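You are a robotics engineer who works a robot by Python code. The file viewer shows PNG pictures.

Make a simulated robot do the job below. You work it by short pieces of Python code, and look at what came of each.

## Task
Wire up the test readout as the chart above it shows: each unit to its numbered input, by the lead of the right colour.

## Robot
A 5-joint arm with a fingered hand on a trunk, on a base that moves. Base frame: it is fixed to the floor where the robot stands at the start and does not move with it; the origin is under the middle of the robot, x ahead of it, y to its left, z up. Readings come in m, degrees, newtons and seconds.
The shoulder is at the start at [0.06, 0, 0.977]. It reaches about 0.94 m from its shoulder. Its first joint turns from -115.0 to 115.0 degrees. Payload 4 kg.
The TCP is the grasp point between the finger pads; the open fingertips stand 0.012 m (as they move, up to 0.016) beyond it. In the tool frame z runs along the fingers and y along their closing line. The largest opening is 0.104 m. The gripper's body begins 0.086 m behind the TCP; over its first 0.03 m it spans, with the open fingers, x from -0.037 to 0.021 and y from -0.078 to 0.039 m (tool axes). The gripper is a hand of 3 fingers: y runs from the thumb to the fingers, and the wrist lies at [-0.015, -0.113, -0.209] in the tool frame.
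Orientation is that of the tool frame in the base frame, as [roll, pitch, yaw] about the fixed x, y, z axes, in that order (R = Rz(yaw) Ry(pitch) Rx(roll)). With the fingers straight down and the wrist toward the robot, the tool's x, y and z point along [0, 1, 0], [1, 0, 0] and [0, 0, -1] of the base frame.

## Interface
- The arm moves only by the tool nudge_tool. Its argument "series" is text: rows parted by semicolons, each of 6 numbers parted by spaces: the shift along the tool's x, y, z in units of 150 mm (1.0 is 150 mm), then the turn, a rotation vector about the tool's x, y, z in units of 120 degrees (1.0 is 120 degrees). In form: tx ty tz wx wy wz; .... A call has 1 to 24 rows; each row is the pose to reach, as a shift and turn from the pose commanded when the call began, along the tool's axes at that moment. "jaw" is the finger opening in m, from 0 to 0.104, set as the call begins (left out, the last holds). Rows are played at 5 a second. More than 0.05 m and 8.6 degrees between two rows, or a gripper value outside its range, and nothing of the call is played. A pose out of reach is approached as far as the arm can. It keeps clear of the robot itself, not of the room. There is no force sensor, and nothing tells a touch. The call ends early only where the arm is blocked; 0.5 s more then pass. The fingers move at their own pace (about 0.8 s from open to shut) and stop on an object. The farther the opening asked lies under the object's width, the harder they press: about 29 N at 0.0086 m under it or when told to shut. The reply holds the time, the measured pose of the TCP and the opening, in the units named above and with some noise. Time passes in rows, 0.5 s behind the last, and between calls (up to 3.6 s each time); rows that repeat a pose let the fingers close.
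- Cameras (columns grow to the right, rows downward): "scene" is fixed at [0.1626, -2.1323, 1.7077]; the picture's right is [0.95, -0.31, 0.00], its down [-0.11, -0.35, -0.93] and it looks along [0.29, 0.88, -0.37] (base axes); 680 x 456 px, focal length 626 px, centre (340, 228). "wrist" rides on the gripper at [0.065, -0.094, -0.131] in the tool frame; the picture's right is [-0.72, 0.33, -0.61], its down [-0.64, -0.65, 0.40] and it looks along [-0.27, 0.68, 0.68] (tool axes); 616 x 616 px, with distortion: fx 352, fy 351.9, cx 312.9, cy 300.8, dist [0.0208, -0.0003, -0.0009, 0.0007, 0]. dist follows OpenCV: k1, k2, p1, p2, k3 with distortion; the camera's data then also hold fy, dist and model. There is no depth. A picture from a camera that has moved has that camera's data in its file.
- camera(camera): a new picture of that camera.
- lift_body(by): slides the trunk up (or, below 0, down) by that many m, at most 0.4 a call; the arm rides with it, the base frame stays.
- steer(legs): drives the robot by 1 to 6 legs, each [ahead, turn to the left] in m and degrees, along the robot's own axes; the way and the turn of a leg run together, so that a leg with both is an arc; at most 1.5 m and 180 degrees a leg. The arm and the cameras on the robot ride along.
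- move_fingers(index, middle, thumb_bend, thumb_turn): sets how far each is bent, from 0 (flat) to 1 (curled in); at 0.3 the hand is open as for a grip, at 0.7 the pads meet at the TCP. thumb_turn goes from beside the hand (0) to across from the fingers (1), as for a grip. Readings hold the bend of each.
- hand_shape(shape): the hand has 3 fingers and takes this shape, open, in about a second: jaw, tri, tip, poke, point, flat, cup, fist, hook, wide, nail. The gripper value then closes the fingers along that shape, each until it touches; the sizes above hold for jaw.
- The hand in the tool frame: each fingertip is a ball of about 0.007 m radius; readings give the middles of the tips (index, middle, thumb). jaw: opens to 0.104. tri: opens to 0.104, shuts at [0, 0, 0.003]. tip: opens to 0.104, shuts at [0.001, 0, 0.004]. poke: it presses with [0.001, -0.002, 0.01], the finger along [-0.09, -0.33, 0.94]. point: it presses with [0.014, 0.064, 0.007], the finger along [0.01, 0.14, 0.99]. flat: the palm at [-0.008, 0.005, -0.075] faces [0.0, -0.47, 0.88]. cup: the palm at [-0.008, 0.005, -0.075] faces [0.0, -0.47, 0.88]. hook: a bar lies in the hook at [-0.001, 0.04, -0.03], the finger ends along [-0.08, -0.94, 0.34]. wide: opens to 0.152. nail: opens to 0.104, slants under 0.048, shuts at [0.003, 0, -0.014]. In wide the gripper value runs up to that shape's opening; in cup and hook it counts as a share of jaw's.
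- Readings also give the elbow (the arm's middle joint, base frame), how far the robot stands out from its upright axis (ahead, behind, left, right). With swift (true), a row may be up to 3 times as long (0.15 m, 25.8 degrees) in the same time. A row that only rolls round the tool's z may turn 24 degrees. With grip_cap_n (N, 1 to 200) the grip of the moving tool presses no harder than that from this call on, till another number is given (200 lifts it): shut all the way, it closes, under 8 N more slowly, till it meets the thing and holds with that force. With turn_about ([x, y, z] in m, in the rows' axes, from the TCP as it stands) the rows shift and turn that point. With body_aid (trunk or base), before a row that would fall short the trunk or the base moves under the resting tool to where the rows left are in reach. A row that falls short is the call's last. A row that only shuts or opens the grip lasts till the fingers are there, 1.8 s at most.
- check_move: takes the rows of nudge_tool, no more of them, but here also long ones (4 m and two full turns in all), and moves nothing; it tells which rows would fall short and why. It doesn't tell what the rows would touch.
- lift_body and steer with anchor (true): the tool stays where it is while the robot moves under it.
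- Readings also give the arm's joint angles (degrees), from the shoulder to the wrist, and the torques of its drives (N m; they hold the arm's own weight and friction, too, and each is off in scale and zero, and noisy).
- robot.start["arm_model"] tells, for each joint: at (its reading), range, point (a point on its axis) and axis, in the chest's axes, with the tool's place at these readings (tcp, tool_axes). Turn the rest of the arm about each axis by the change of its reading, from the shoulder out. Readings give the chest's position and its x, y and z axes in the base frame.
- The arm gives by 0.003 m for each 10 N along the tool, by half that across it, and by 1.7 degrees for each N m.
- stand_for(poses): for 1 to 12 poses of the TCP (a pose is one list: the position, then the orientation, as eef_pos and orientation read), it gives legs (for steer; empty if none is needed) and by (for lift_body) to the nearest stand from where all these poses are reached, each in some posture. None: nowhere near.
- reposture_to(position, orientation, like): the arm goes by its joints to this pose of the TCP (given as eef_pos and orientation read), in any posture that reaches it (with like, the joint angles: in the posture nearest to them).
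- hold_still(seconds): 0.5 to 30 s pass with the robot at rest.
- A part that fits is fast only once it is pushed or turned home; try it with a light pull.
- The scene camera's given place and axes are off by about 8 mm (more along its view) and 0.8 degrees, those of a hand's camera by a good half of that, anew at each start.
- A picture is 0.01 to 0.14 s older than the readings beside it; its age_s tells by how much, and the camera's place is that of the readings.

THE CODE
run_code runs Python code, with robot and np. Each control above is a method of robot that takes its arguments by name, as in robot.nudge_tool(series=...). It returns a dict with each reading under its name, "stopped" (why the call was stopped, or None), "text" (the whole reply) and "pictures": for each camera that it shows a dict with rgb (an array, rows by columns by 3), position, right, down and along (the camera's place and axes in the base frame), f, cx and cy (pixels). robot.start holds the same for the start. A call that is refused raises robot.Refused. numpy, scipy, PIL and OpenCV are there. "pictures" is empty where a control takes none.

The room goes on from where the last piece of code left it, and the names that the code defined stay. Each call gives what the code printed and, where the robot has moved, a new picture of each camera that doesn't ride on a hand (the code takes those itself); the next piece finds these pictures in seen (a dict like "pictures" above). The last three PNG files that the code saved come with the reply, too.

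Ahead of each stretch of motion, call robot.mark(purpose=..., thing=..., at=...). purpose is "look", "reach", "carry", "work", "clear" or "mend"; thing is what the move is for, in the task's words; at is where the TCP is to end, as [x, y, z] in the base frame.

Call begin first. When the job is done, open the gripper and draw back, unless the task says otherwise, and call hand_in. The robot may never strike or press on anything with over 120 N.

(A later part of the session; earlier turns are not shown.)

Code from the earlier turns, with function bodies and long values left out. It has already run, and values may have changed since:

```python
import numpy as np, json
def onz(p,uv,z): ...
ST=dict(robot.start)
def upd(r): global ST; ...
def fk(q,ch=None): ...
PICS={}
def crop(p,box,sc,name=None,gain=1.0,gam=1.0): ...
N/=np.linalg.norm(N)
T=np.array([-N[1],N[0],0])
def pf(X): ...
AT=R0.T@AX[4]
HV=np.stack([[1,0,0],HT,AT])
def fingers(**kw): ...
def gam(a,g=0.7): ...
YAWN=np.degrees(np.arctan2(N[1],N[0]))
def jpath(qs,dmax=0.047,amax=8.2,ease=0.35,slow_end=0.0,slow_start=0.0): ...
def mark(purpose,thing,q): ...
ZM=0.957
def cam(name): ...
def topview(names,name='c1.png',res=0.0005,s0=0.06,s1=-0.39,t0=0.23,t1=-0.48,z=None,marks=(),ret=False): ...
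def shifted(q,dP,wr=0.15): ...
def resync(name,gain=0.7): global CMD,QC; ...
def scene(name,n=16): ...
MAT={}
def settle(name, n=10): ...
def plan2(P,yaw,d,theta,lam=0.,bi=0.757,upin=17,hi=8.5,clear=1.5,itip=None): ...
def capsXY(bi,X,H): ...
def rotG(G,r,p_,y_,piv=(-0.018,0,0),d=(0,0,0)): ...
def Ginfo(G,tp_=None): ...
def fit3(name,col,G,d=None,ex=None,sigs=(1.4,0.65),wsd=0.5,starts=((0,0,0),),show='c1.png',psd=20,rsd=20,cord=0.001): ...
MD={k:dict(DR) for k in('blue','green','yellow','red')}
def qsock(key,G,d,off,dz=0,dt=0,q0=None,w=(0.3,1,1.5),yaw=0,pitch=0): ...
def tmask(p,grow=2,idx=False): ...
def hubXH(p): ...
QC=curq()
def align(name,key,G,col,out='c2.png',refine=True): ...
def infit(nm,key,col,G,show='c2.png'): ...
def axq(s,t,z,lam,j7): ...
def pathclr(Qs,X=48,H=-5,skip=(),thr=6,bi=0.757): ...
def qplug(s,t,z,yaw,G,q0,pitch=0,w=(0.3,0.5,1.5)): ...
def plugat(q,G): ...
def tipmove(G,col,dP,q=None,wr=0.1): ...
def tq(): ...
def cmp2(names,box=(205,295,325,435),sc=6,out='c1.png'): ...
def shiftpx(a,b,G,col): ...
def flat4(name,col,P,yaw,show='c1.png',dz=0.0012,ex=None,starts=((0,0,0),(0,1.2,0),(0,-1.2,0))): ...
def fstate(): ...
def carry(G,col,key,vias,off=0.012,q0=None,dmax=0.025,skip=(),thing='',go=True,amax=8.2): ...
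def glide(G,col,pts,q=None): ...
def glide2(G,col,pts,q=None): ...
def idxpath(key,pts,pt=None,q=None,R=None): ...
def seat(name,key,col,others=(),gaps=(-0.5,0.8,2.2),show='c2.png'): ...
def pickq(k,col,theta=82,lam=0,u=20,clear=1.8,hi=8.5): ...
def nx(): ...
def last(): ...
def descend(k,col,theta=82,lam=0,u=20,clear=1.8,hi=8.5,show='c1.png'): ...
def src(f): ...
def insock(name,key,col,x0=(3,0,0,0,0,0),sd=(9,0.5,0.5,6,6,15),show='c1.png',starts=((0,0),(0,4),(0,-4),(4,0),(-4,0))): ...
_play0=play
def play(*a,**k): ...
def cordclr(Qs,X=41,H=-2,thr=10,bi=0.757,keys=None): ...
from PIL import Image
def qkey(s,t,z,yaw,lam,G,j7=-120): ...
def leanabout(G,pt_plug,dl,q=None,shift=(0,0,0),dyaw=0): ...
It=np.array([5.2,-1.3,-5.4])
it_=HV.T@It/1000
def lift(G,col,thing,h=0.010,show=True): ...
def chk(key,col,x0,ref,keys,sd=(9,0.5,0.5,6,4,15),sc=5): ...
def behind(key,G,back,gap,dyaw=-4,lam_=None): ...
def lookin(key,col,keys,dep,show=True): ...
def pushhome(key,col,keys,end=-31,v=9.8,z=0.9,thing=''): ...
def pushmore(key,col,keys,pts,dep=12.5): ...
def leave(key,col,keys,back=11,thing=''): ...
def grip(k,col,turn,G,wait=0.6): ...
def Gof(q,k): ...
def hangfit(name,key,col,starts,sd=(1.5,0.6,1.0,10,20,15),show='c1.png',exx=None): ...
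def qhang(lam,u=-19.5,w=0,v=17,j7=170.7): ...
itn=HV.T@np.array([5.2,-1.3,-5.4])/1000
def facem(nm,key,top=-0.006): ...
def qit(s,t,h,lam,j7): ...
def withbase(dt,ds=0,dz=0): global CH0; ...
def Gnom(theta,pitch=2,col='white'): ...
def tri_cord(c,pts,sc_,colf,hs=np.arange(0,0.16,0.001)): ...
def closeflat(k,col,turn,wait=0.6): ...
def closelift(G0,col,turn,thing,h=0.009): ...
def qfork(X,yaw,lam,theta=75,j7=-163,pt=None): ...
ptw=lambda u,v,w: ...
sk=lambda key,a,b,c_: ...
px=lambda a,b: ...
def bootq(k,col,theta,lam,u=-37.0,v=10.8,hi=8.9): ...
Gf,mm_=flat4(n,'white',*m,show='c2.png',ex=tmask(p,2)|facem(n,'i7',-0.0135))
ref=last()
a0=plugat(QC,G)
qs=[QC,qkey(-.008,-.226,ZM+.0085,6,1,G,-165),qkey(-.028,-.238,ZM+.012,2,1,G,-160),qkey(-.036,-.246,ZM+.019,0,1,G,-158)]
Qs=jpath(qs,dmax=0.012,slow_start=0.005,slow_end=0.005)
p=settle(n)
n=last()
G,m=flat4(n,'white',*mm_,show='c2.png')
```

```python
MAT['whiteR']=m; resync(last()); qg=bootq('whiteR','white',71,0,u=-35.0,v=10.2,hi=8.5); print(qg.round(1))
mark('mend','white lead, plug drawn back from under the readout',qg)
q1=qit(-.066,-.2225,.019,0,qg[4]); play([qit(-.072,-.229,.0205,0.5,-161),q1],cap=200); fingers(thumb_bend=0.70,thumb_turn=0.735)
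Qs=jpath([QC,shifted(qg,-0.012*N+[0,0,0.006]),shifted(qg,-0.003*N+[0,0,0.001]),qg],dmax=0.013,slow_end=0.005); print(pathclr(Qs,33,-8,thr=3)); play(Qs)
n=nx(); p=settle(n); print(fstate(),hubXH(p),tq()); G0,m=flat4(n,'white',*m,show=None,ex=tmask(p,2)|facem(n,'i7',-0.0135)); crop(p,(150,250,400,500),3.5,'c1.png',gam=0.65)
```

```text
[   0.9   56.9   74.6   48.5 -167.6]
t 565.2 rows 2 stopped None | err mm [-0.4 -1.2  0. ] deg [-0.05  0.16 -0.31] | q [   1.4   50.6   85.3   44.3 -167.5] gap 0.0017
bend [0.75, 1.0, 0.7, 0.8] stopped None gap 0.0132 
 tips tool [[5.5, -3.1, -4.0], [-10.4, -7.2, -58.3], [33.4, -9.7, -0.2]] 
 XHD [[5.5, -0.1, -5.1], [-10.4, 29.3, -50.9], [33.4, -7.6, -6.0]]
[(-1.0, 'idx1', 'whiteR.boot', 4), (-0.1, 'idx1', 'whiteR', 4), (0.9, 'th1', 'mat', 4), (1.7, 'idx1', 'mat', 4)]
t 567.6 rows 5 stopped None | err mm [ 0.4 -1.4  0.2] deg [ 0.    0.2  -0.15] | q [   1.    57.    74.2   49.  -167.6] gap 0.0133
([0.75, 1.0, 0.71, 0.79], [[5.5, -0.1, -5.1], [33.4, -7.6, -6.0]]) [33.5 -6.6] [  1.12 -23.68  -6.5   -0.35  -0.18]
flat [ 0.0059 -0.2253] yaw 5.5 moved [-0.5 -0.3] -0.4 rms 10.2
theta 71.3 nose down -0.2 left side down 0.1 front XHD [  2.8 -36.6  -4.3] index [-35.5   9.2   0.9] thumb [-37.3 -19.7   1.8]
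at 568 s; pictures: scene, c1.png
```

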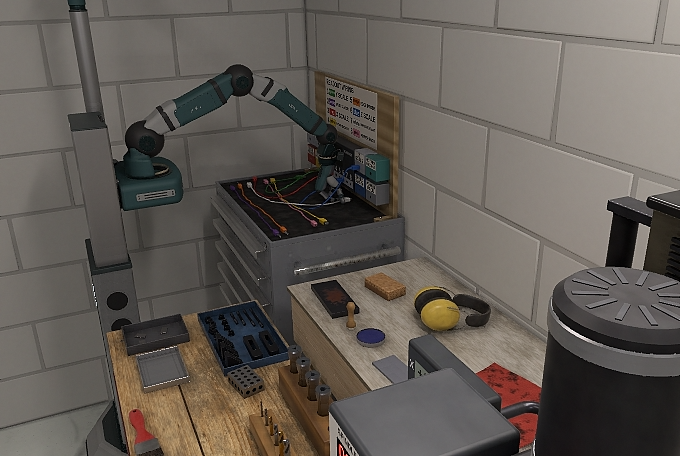

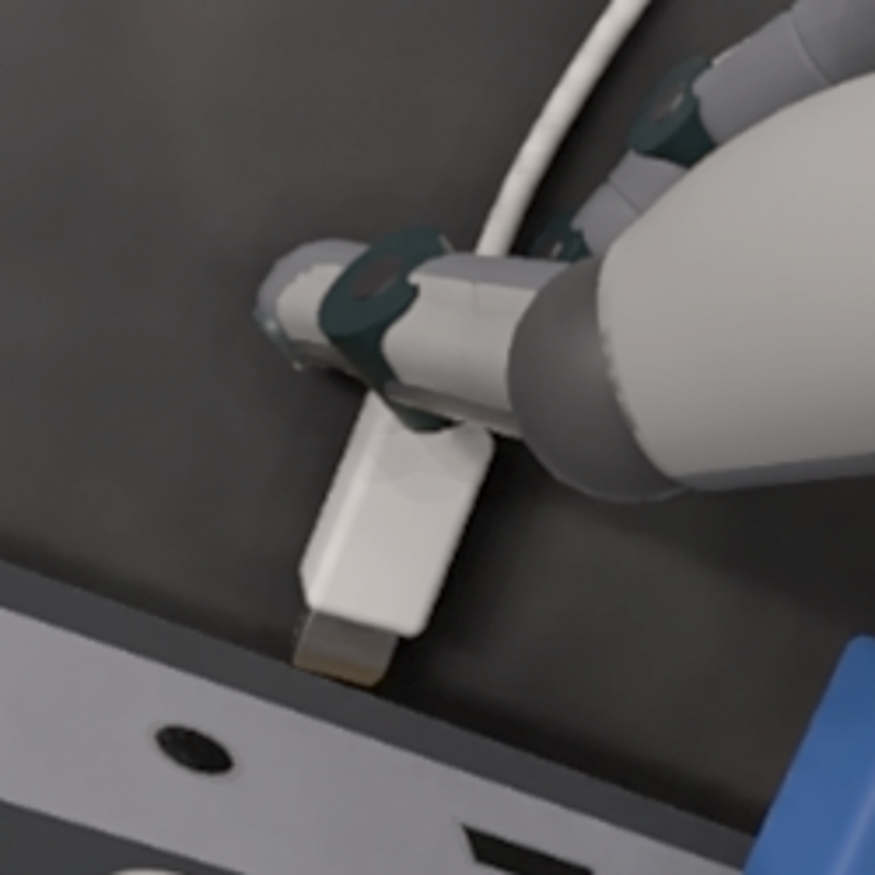

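```python
MAT['whiteR']=m; play([shifted(QC,0.0015*N)]); ref=last(); fingers(thumb_turn=0.885); n=nx(); p=settle(n); print(fstate(),hubXH(p),tq(),ST['finger_gap'])
Gf,mm_=flat4(n,'white',*m,show=None,ex=tmask(p,2)|facem(n,'i7',-0.0135))
i0=pf(fk(QC)[0]+fk(QC)[1]@itn); h0=i0[2]-ZM; j0=QC[4]
qs=[QC,qit(i0[0]-.02,i0[1]-.003,h0,0,j0+1),qit(i0[0]-.048,i0[1]-.014,h0,0,j0+5)]; Qs=jpath(qs,dmax=0.010,slow_start=0.004,slow_end=0.006); play(Qs)
r2=n; n=nx(); p=settle(n); print(fstate(),hubXH(p),tq(),ST['finger_gap']); cmp2([ref,r2,n],box=(195,290,345,490),sc=3)
```

```text
t 568.3 rows 1 stopped None | err mm [ 0.1 -0.3  0.5] deg [ 0.    0.2  -0.15] | q [   0.9   57.2   73.7   49.3 -167.5] gap 0.0133
bend [0.75, 1.0, 0.68, 0.95] stopped None gap 0.0001 
 tips tool [[4.9, -3.0, -2.9], [-10.4, -7.2, -58.3], [13.0, -10.4, 2.6]] 
 XHD [[4.9, -0.7, -4.1], [-10.4, 29.3, -50.9], [13.0, -9.9, -4.2]]
settled after 6
([0.75, 1.0, 0.68, 0.95], [[4.9, -0.7, -4.1], [13.0, -9.9, -4.2]]) [12.8 -9.6] [  1.41 -22.53  -6.    -0.34  -0.2 ] 0.0001
flat [ 0.0098 -0.2261] yaw 12.1 moved [ 3.8 -1.2] 6.6 rms 12.9
theta 64.6 nose down -0.2 left side down 0.1 front XHD [  3.9 -40.   -3.6] index [-36.   15.9   0.7] thumb [-31.1   4.7   0.7]
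t 571.6 rows 7 stopped None | err mm [ 1.  -1.1  0.1] deg [-0.04  0.11  0.13] | q [   2.2   50.9   86.8   42.4 -162.9] gap 0.0001
settled after 4
([0.76, 1.0, 0.7, 0.93], [[4.9, -1.2, -7.2], [16.2, -11.3, -3.8]]) [ 17.3 -12.7] [  1.61 -20.67  -5.25  -0.01  -0.17] 0.0001
at 572 s; pictures: scene, c1.png
```

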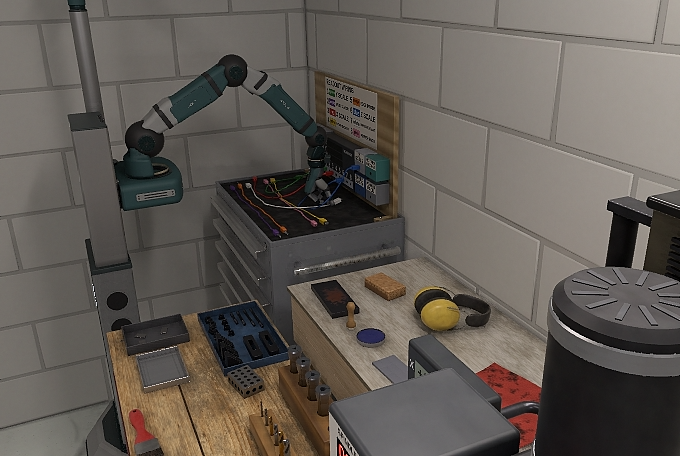

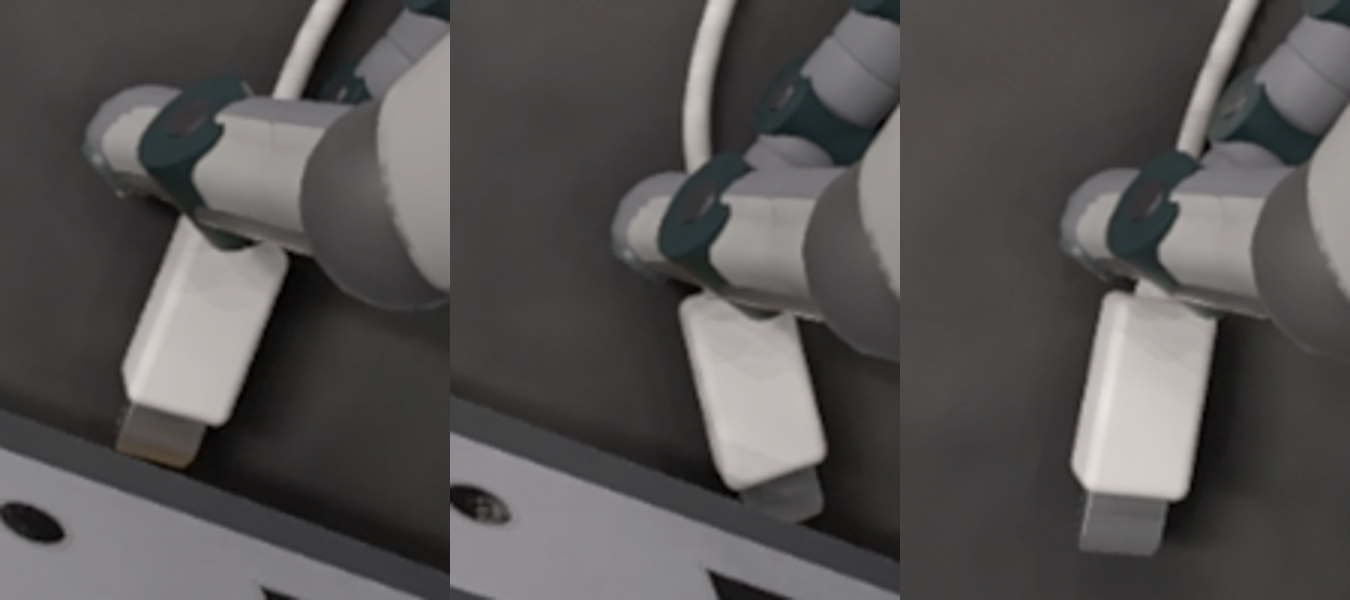

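```python
n=last(); c=cam(n); px=lambda a,b:(195+(a-900)/3,290+b/3); a=onz(c,px(1137,495),ZM+0.012); b=onz(c,px(1163,300),ZM+0.012); y0=np.degrees(np.arctan2(*(a-b)[[1,0]])); print(pf(a),y0-YAWN)
G,m=flat4(n,'white',np.array([a[0],a[1],ZM+0.0072]),y0,show='c2.png'); Image.fromarray(gam(PICS[n]['rgb'],0.7)).save('c1.png')
```

```text
[-0.0313 -0.2286  0.9719] 14.138280579147157
flat [-0.0312 -0.2292] yaw 11.0 moved [-0.  -0.5] -3.2 rms 10.2
theta 59.9 nose down -0.1 left side down 0.0 front XHD [-12.9 -41.5  -4.3] index [-43.8   4.8   3. ] thumb [-40.7 -10.   -0.4]
at 572 s; pictures: c2.png, c1.png
```

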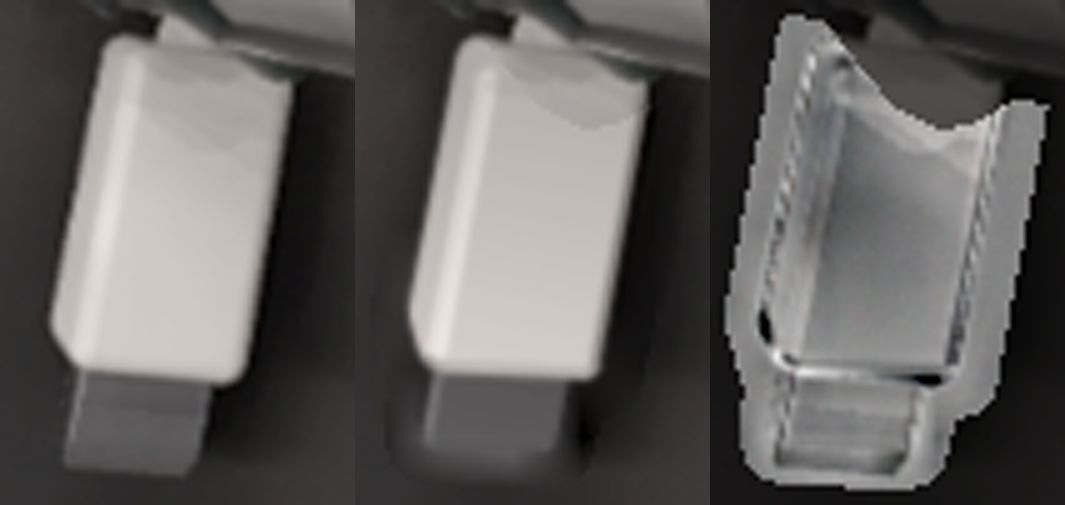

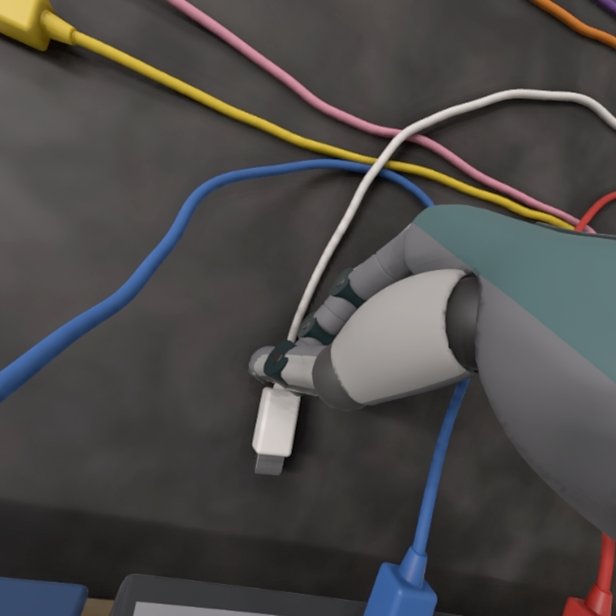

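```python
i0=pf(fk(QC)[0]+fk(QC)[1]@itn); h0=i0[2]-ZM; j0=QC[4]
play([qit(i0[0]-.002,i0[1]-.000,h0,0,j0+7),qit(i0[0]-.004,i0[1]-.000,h0,0,j0+14)]); fingers(thumb_bend=0.702,thumb_turn=0.675); play([shifted(QC,0.003*T+[0,0,0.005]),shifted(QC,0.006*T+[0,0,0.012])])
n=nx(); p=settle(n); print(fstate(),hubXH(p),tq()); G,m=flat4(n,'white',m[0]-0.003*N-0.010*T,YAWN-3,show='c2.png'); crop(p,(150,250,400,520),3,'c1.png',gam=0.65)
```

```text
t 572.6 rows 2 stopped None | err mm [ 0.9 -0.6 -0.5] deg [-0.03  0.12 -0.06] | q [   1.6   51.4   85.8   42.9 -148.7] gap 0.0001
bend [0.75, 1.0, 0.7, 0.77] stopped None gap 0.0161 
 tips tool [[5.1, -4.5, -3.3], [-10.4, -7.2, -58.3], [36.2, -10.2, -0.9]] 
 XHD [[5.1, -1.6, -5.3], [-10.4, 29.3, -50.9], [36.2, -7.6, -6.9]]
t 574.7 rows 2 stopped None | err mm [-0.2  0.2  0.6] deg [-0.05  0.08  0.04] | q [   0.9   49.9   86.2   44.  -148.2] gap 0.0198
([0.75, 1.0, 0.72, 0.75], [[5.1, -1.6, -5.3], [39.7, -7.7, -7.3]]) [40.5 -5.9] [  1.09 -21.44  -6.29  -0.19  -0.17]
flat [-0.0366 -0.2308] yaw 5.5 moved [-2.9  8.2] 8.5 rms 9.9
theta 51.8 nose down -0.1 left side down 0.0 front XHD [-13.5 -40.3   8.3] index [-41.9   9.3  13.7] thumb [-58.4 -21.7  15.7]
at 575 s; pictures: scene, c2.png, c1.png
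```

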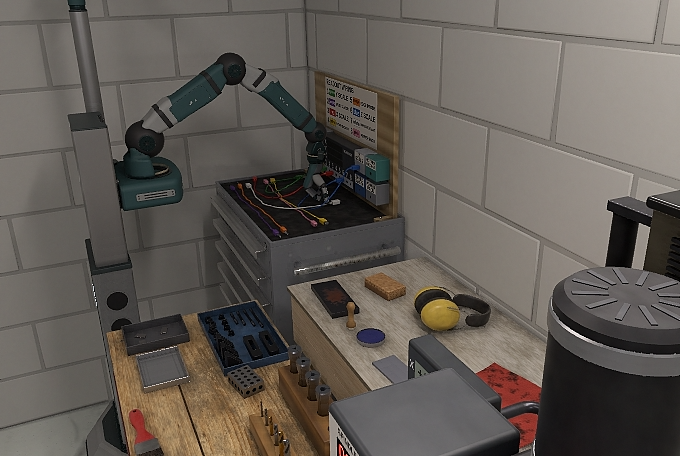

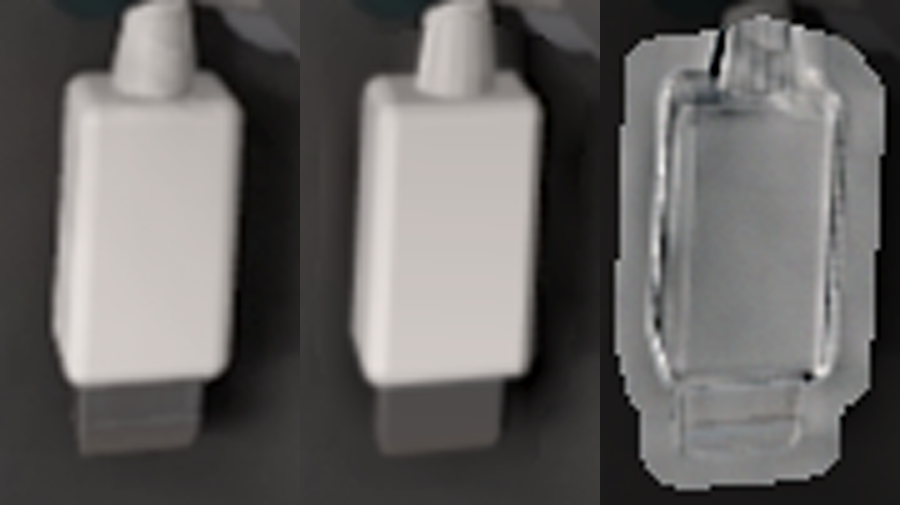

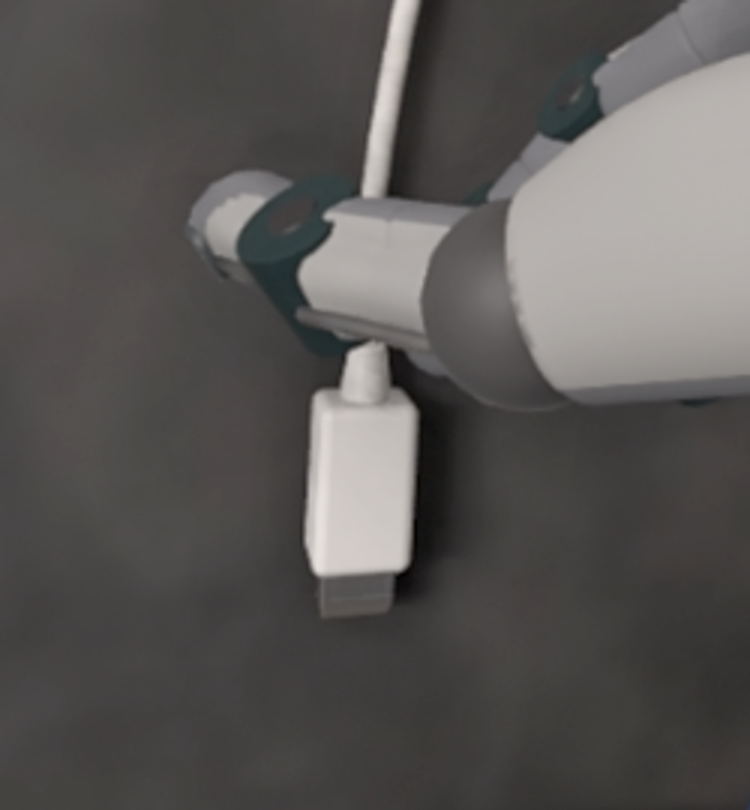

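```python
MAT['whiteR']=m
print(m)
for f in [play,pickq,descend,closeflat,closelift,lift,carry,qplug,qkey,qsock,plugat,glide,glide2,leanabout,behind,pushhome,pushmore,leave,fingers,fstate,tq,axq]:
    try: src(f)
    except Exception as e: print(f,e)
```

```text
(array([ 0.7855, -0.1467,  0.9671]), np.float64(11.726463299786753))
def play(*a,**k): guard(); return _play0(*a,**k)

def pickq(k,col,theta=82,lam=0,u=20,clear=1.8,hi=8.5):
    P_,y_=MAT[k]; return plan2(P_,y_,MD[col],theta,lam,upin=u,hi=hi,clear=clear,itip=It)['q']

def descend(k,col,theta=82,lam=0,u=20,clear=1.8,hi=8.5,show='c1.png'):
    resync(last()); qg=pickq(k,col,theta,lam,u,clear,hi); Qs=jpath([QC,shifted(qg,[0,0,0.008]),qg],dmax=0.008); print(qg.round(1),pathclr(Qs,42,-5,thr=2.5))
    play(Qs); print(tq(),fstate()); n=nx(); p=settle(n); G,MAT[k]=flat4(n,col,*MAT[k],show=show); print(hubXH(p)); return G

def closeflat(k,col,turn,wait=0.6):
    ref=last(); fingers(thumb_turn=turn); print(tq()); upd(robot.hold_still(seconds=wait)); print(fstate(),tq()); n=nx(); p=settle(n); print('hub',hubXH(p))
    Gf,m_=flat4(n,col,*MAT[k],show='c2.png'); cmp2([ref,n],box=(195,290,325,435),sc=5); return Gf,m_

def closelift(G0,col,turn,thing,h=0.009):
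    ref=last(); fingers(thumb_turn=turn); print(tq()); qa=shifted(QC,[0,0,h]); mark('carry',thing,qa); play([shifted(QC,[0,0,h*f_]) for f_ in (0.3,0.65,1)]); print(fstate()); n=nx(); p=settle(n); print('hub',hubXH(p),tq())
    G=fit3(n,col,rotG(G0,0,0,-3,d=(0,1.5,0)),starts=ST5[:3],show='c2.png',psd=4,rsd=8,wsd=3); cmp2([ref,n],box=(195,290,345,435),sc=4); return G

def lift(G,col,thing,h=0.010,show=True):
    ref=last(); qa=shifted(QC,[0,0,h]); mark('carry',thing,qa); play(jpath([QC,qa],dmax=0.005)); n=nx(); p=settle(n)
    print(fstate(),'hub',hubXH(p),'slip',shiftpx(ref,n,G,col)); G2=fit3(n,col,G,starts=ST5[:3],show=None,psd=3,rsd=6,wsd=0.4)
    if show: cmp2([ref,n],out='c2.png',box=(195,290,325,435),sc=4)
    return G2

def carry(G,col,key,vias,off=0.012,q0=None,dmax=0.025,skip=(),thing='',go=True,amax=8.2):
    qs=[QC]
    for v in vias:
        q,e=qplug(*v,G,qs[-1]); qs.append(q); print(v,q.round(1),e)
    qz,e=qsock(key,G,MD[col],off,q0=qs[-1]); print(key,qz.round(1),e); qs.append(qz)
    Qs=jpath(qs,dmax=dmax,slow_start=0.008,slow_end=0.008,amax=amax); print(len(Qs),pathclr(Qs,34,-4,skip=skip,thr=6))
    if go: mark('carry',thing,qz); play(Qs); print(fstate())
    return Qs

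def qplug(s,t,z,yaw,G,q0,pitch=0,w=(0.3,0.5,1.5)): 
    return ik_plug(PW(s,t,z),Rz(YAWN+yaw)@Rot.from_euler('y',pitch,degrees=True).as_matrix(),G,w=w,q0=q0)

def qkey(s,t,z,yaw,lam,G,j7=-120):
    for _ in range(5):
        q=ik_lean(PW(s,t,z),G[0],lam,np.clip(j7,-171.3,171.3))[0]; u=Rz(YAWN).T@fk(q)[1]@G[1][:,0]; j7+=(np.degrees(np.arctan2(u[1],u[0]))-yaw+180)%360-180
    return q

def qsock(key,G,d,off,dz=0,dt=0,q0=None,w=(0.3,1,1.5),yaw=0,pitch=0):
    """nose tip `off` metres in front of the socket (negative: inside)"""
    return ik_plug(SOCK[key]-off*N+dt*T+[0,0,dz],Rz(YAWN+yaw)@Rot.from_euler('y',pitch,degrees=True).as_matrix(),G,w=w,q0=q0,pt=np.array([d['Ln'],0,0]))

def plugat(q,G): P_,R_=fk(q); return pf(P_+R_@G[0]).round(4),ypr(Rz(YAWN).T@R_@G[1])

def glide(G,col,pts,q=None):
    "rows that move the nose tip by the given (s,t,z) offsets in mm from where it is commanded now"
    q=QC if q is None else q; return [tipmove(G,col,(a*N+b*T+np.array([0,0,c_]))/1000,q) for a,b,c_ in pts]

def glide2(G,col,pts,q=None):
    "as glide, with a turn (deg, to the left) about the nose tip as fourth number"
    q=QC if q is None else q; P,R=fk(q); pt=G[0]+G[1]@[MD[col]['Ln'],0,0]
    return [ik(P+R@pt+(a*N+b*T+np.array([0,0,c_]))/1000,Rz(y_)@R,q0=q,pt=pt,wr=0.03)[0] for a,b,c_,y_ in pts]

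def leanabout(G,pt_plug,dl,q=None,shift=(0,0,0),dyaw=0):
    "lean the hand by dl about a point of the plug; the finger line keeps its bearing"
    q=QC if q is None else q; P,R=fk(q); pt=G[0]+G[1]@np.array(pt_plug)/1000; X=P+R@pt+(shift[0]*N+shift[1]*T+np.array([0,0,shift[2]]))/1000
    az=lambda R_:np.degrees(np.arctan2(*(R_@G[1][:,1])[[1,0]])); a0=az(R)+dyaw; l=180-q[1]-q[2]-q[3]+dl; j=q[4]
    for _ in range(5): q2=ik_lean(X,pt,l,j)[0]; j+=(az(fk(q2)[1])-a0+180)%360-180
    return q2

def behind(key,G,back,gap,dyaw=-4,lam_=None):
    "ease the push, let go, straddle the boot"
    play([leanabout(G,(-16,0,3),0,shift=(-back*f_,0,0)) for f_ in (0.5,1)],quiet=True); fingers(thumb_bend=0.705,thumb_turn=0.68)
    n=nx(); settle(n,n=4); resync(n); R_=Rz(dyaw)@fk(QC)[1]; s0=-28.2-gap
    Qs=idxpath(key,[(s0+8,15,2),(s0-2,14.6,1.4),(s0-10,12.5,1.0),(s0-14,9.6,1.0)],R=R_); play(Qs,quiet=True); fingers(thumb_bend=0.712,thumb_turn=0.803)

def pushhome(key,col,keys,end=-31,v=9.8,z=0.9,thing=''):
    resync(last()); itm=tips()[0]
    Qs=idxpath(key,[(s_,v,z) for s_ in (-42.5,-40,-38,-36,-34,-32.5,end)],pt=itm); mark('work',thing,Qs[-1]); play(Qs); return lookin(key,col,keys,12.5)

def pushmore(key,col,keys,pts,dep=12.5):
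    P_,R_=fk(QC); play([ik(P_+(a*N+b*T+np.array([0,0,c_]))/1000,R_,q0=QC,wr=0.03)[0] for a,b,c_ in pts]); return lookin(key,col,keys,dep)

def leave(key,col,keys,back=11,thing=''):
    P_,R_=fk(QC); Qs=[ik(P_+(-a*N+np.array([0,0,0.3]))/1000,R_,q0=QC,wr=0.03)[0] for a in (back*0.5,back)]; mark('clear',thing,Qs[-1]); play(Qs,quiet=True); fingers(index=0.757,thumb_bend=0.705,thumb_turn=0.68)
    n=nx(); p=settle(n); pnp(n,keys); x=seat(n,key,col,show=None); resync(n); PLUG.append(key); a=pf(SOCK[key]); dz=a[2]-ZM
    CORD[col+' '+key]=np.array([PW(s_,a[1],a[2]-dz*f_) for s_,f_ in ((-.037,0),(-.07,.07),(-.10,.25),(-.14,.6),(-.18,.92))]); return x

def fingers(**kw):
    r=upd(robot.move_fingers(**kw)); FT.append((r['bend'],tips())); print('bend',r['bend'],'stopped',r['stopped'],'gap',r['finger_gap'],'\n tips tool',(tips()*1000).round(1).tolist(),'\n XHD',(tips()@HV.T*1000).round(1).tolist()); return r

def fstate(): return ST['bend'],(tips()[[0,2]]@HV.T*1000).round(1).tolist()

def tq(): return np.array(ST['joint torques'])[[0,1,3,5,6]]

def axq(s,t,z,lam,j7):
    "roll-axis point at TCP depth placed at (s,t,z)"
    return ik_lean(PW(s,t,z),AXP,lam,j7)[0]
at 575 s; pictures: none, as the robot has not moved
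```

```python
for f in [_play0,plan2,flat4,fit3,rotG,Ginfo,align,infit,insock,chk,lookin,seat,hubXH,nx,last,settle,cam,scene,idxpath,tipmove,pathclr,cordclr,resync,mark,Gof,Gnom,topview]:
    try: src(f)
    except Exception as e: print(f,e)
print(MD)
n=nx(); print(n)
```

```text
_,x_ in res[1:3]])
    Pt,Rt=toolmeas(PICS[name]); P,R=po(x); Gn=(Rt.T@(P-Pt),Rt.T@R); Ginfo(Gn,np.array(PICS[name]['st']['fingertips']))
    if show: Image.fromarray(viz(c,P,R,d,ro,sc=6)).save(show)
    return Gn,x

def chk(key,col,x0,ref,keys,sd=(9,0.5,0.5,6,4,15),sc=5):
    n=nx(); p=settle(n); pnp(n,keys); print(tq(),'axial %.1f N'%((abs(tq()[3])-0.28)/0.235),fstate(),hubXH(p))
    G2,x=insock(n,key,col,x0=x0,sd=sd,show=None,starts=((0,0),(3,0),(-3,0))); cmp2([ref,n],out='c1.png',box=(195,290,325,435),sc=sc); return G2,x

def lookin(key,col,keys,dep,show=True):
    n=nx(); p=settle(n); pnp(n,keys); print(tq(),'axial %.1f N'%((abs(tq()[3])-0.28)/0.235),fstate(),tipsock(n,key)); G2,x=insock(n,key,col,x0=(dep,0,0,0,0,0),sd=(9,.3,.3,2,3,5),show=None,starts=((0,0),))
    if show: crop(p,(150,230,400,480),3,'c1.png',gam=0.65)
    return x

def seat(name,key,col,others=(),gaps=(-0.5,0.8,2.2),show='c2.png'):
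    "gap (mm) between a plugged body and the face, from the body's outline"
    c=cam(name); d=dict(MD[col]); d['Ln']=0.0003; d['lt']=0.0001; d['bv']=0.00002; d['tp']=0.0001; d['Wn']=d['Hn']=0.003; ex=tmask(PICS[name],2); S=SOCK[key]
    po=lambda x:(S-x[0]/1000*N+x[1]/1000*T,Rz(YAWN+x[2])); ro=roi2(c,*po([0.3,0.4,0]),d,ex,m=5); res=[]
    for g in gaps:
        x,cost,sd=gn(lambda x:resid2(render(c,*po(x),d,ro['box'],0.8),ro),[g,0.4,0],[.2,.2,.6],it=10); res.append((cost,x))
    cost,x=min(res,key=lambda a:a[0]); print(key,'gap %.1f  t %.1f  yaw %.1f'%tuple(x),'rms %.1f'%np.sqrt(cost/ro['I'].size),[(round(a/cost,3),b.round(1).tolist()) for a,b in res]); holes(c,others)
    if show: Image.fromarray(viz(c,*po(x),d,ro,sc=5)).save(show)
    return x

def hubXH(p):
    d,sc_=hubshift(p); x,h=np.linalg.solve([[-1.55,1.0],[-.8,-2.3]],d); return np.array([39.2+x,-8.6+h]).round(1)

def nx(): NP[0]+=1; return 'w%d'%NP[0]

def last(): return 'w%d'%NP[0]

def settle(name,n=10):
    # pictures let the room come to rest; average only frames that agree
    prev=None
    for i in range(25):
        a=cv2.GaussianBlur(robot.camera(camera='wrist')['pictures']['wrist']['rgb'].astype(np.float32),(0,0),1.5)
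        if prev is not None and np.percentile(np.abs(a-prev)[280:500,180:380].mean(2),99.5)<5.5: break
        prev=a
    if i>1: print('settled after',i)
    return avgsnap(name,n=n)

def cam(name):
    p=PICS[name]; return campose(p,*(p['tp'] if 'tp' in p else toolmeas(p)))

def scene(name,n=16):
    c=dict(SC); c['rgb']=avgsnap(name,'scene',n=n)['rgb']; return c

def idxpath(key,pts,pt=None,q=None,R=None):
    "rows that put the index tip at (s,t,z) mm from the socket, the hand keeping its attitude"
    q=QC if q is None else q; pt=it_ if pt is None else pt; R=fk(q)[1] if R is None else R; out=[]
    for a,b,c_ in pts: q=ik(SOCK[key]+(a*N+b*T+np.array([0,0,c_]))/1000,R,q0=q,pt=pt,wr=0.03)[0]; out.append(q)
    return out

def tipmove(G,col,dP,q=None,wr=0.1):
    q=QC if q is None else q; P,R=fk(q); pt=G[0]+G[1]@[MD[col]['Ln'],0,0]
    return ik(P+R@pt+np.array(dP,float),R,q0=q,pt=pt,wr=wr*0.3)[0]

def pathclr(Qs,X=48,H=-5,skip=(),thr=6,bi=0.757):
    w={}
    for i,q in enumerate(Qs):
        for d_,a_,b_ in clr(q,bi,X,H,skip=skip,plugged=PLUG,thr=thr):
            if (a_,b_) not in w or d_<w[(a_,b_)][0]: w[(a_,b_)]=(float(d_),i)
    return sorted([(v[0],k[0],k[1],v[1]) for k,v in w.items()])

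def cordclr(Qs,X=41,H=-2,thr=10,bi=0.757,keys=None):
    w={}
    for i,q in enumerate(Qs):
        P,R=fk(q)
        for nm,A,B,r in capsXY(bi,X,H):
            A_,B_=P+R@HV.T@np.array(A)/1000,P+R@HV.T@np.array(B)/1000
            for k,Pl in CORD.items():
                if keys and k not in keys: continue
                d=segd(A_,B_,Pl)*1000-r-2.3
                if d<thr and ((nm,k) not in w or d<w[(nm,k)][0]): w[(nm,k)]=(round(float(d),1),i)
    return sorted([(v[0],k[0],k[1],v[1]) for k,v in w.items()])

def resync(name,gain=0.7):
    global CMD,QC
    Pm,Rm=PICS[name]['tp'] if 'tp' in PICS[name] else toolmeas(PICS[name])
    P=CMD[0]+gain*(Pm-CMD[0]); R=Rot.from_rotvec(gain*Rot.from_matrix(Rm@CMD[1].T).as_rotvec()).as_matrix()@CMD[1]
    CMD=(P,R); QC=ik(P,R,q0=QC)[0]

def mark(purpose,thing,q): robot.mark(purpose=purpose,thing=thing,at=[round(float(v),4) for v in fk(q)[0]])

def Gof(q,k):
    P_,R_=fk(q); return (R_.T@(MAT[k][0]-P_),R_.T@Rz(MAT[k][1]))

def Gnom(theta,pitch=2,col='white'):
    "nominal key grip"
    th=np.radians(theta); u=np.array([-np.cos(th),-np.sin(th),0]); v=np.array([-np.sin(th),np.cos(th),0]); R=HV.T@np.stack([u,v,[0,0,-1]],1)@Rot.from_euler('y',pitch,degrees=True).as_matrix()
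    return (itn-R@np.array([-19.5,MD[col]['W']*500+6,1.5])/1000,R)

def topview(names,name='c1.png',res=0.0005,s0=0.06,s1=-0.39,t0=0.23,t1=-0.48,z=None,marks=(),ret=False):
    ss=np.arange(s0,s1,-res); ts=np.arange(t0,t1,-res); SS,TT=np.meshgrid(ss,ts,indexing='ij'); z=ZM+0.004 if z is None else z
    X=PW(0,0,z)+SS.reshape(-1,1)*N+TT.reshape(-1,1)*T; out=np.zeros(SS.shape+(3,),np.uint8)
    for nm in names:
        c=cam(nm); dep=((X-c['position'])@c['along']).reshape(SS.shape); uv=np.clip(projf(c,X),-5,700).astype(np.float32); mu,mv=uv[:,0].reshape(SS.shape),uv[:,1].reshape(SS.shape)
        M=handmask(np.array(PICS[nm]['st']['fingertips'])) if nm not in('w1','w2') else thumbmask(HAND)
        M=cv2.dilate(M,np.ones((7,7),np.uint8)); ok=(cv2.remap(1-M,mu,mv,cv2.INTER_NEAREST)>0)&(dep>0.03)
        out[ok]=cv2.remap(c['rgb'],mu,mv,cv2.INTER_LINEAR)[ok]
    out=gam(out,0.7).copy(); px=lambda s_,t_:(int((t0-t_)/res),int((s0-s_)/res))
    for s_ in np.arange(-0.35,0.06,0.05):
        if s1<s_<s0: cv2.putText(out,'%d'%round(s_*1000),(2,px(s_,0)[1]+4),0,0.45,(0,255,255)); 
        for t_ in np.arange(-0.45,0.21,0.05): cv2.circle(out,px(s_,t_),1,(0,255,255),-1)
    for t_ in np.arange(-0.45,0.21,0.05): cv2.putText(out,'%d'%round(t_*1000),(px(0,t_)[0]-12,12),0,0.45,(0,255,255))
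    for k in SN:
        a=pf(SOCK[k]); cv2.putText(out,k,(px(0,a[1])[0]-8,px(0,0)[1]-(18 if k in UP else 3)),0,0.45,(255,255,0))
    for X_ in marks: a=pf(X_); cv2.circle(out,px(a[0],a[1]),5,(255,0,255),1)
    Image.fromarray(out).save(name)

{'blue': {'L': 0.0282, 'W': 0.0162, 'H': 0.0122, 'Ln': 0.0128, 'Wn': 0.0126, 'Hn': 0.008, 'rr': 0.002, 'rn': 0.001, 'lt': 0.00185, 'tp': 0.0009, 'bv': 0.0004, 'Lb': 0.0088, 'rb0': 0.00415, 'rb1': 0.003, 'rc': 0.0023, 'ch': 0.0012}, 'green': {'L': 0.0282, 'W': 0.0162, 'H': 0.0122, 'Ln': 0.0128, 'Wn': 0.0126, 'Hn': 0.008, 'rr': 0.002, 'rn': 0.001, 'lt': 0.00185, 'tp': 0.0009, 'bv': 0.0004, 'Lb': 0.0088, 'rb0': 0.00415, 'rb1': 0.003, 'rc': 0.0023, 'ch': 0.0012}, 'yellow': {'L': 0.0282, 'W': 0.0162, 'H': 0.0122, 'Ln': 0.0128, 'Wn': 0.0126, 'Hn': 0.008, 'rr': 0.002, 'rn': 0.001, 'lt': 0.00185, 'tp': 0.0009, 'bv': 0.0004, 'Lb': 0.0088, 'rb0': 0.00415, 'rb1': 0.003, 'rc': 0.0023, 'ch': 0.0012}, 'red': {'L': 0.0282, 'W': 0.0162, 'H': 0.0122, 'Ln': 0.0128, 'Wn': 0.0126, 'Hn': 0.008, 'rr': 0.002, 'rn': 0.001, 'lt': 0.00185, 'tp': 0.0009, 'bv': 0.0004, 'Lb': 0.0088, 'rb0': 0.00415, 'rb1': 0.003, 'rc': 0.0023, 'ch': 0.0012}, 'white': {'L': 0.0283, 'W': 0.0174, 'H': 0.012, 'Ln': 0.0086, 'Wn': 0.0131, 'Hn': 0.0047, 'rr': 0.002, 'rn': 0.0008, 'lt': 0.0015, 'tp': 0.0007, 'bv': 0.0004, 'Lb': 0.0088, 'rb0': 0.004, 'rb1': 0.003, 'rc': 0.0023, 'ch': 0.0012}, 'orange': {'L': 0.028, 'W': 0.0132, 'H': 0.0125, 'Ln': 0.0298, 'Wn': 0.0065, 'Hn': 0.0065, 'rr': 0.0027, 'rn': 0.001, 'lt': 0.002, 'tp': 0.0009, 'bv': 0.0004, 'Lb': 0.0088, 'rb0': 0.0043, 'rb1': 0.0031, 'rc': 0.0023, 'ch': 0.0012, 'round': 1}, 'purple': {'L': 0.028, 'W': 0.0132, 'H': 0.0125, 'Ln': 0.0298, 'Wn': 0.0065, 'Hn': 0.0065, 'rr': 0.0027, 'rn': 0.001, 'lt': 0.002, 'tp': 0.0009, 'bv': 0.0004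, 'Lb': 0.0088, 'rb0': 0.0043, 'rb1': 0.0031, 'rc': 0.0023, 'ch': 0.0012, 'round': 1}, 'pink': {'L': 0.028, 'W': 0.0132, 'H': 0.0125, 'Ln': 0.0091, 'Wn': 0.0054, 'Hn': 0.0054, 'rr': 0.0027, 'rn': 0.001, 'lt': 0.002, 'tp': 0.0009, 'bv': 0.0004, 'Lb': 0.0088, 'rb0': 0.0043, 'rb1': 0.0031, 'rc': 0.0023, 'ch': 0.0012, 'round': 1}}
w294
at 575 s; pictures: none, as the robot has not moved
```

```python
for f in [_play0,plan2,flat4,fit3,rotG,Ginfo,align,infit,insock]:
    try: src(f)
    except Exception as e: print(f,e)
p=settle(n); Image.fromarray(gam(p['rgb'],0.7)).save('c1.png')
c=scene('sc_a'); Image.fromarray(c['rgb']).crop((205,120,405,250)).resize((1200,780),Image.LANCZOS).save('c2.png')
print(QC, fstate())
```

```text
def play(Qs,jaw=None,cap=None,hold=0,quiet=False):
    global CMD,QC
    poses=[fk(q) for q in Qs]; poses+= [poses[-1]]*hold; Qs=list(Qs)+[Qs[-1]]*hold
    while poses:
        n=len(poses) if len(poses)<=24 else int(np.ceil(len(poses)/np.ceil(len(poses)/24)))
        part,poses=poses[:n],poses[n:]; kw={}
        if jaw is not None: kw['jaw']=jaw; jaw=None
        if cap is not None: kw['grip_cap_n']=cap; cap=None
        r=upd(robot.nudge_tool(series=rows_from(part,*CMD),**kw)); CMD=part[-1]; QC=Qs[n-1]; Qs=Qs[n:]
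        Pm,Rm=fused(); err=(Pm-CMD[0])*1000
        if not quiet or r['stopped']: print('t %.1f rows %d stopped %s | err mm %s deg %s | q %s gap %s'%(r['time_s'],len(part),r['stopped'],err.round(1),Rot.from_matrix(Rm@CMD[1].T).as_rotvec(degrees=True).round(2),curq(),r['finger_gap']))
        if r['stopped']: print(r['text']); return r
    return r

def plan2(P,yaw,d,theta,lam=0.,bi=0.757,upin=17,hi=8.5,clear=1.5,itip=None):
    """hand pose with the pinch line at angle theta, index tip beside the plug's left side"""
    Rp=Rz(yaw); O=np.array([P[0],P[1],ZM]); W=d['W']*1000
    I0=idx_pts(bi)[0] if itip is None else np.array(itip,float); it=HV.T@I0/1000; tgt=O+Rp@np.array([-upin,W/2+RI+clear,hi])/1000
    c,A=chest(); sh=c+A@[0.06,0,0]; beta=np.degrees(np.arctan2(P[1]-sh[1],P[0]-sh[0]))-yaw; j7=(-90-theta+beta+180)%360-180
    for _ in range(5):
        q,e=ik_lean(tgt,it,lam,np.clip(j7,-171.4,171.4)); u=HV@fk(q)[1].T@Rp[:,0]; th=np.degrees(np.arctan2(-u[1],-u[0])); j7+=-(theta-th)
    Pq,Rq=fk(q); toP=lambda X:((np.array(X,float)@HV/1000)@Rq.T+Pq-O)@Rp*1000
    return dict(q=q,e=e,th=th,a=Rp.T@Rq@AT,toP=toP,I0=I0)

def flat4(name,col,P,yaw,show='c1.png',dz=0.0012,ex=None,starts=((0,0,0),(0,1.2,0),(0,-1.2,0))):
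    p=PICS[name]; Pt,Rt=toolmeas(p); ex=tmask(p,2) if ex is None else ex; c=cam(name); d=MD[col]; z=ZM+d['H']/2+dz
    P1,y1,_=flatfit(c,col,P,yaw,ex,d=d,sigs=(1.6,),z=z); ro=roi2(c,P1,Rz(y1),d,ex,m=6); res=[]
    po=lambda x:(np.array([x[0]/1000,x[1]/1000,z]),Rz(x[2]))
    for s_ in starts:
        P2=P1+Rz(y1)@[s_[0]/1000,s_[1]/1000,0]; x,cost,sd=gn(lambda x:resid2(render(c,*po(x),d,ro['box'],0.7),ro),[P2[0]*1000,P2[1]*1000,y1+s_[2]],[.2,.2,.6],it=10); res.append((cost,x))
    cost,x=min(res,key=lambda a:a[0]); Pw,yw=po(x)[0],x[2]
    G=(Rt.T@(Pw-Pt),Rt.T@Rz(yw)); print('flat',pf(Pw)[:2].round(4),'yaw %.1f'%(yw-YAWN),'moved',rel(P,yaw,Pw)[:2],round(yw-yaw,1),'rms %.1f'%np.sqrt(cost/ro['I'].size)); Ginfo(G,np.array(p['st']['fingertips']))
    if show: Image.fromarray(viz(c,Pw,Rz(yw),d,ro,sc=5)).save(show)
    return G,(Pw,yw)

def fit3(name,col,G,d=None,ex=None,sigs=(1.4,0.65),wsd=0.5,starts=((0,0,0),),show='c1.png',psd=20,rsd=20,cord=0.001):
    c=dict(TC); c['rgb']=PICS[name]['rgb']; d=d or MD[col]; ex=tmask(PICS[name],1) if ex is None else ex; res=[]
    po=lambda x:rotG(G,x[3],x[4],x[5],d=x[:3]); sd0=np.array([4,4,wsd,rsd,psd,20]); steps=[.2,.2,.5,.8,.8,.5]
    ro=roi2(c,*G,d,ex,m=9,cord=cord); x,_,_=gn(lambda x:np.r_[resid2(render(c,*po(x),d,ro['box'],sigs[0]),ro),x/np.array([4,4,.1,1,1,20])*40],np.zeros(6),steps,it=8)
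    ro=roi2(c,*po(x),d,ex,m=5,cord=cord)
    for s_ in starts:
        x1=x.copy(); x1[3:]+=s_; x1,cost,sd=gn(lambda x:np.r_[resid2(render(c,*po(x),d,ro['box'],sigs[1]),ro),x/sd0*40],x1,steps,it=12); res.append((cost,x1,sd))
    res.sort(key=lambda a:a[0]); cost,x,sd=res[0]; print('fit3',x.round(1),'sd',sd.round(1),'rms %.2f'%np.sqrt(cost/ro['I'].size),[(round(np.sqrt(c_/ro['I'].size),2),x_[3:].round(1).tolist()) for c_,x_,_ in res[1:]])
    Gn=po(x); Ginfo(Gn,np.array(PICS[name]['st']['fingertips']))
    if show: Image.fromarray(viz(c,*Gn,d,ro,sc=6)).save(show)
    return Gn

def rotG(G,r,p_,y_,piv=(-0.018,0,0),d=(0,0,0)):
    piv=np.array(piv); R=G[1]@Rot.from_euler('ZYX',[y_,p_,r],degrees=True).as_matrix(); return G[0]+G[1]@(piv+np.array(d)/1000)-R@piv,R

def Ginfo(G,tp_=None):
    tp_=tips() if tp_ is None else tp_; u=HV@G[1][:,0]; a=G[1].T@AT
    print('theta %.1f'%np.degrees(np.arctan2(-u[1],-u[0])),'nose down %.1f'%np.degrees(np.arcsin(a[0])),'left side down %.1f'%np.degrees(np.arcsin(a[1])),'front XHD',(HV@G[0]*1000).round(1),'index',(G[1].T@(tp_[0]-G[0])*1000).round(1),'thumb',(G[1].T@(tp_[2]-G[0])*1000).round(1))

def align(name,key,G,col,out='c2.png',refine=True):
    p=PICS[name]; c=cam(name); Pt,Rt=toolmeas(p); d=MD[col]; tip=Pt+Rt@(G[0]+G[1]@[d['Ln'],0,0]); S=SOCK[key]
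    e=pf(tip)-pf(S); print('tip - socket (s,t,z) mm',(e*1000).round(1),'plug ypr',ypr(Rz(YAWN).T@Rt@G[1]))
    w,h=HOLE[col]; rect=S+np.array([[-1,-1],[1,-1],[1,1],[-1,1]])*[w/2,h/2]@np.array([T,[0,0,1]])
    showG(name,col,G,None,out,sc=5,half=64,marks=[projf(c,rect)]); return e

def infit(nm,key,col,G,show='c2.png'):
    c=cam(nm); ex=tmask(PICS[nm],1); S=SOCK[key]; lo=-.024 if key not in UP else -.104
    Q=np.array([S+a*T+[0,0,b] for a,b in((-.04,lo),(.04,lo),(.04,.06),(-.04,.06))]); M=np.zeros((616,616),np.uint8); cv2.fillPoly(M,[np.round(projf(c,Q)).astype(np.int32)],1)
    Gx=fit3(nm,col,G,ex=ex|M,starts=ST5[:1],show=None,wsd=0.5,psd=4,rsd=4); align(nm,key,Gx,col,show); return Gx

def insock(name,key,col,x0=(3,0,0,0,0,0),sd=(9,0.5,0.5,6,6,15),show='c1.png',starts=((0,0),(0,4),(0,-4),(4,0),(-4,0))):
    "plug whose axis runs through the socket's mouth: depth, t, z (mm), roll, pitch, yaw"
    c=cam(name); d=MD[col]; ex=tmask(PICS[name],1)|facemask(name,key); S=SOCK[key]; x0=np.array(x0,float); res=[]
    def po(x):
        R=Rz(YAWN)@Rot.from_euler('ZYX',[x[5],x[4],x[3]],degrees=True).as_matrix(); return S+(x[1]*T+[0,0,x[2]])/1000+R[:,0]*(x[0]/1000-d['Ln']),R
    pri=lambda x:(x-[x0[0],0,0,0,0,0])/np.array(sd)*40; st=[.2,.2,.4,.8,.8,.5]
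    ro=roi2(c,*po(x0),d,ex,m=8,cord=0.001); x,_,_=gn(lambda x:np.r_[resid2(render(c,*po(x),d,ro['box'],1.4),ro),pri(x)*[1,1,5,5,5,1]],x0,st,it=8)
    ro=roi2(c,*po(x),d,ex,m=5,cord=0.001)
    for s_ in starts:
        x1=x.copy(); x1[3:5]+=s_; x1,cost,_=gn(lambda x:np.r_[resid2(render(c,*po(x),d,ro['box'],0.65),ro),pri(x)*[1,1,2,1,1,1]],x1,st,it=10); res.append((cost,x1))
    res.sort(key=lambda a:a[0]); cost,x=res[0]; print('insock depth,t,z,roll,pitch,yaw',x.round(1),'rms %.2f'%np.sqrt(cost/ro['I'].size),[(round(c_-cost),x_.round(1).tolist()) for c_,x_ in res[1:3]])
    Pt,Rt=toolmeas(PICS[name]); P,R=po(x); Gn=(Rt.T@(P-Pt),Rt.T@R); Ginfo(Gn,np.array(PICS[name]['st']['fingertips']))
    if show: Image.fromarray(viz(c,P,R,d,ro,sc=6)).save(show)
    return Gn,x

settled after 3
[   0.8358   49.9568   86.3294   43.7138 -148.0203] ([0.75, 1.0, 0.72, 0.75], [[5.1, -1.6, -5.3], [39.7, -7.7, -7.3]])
at 575 s; pictures: c1.png, c2.png
```

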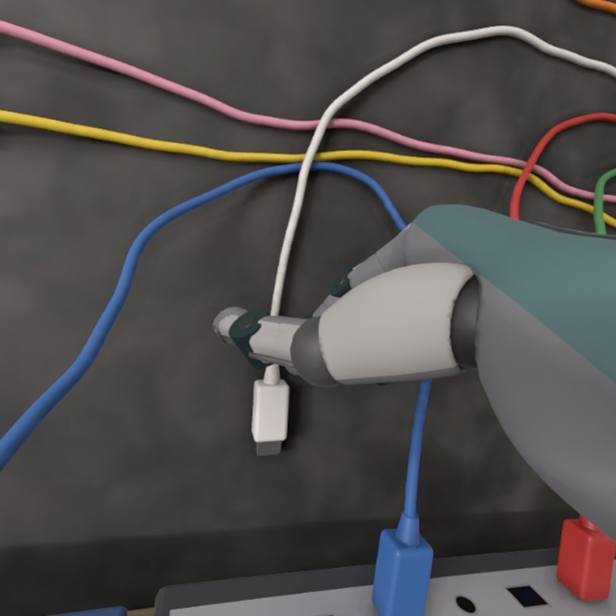

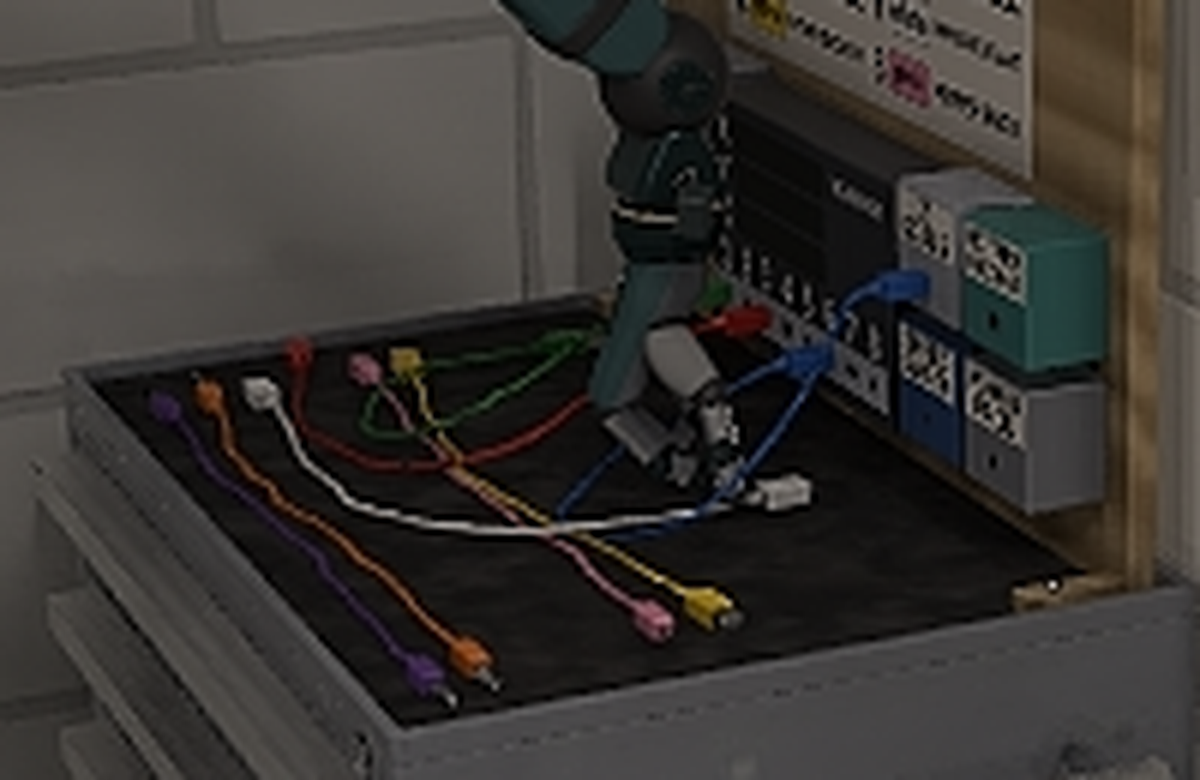

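```python
G,MAT['whiteR']=flat4(last(),'white',*MAT['whiteR'],show='c1.png')
resync(last())
for th,lam in ((75,0),(76,1),(78,1)):
    qg=pickq('whiteR','white',th,lam,21.5,1.8,8.9); print(th,lam,qg.round(1)); Ginfo(Gof(qg,'whiteR'))
    Qs=jpath([QC,shifted(qg,[0,0,0.008]),qg],dmax=0.008); print(pathclr(Qs,42,-5,thr=2.5),cordclr(Qs,thr=4))
print(itn,It,it_, HV, AT)
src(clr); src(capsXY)
```

```text
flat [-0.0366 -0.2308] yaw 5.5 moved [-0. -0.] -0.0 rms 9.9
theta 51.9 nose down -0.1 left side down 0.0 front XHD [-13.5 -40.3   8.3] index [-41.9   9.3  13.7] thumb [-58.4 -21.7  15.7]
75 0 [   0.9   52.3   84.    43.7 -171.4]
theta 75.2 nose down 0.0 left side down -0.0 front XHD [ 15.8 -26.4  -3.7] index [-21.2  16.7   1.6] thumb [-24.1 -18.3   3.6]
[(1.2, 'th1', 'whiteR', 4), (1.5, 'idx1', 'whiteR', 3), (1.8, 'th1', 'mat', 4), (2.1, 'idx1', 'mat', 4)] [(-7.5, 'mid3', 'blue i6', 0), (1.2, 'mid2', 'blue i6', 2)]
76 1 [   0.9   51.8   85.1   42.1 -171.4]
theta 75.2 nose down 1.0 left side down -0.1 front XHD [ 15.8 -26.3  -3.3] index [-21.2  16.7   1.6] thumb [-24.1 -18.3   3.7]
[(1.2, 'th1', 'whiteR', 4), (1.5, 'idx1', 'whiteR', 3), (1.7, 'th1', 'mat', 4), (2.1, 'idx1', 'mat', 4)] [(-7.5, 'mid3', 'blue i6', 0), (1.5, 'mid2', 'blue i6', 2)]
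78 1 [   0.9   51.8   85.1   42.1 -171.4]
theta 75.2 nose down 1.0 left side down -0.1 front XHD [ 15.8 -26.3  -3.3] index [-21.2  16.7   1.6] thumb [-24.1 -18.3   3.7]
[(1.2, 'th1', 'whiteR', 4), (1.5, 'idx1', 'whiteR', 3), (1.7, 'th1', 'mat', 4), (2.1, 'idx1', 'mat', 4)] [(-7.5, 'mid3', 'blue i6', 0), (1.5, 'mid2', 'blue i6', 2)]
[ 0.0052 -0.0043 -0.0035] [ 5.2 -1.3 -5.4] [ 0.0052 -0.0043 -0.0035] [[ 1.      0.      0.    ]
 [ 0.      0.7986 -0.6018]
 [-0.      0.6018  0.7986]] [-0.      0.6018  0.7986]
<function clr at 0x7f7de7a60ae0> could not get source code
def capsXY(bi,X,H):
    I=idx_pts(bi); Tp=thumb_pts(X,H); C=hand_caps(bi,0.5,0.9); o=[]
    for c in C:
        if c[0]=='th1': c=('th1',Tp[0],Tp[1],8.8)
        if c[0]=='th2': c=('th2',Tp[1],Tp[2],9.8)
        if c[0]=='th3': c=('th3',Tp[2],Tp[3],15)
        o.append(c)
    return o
at 575 s; pictures: c1.png
```

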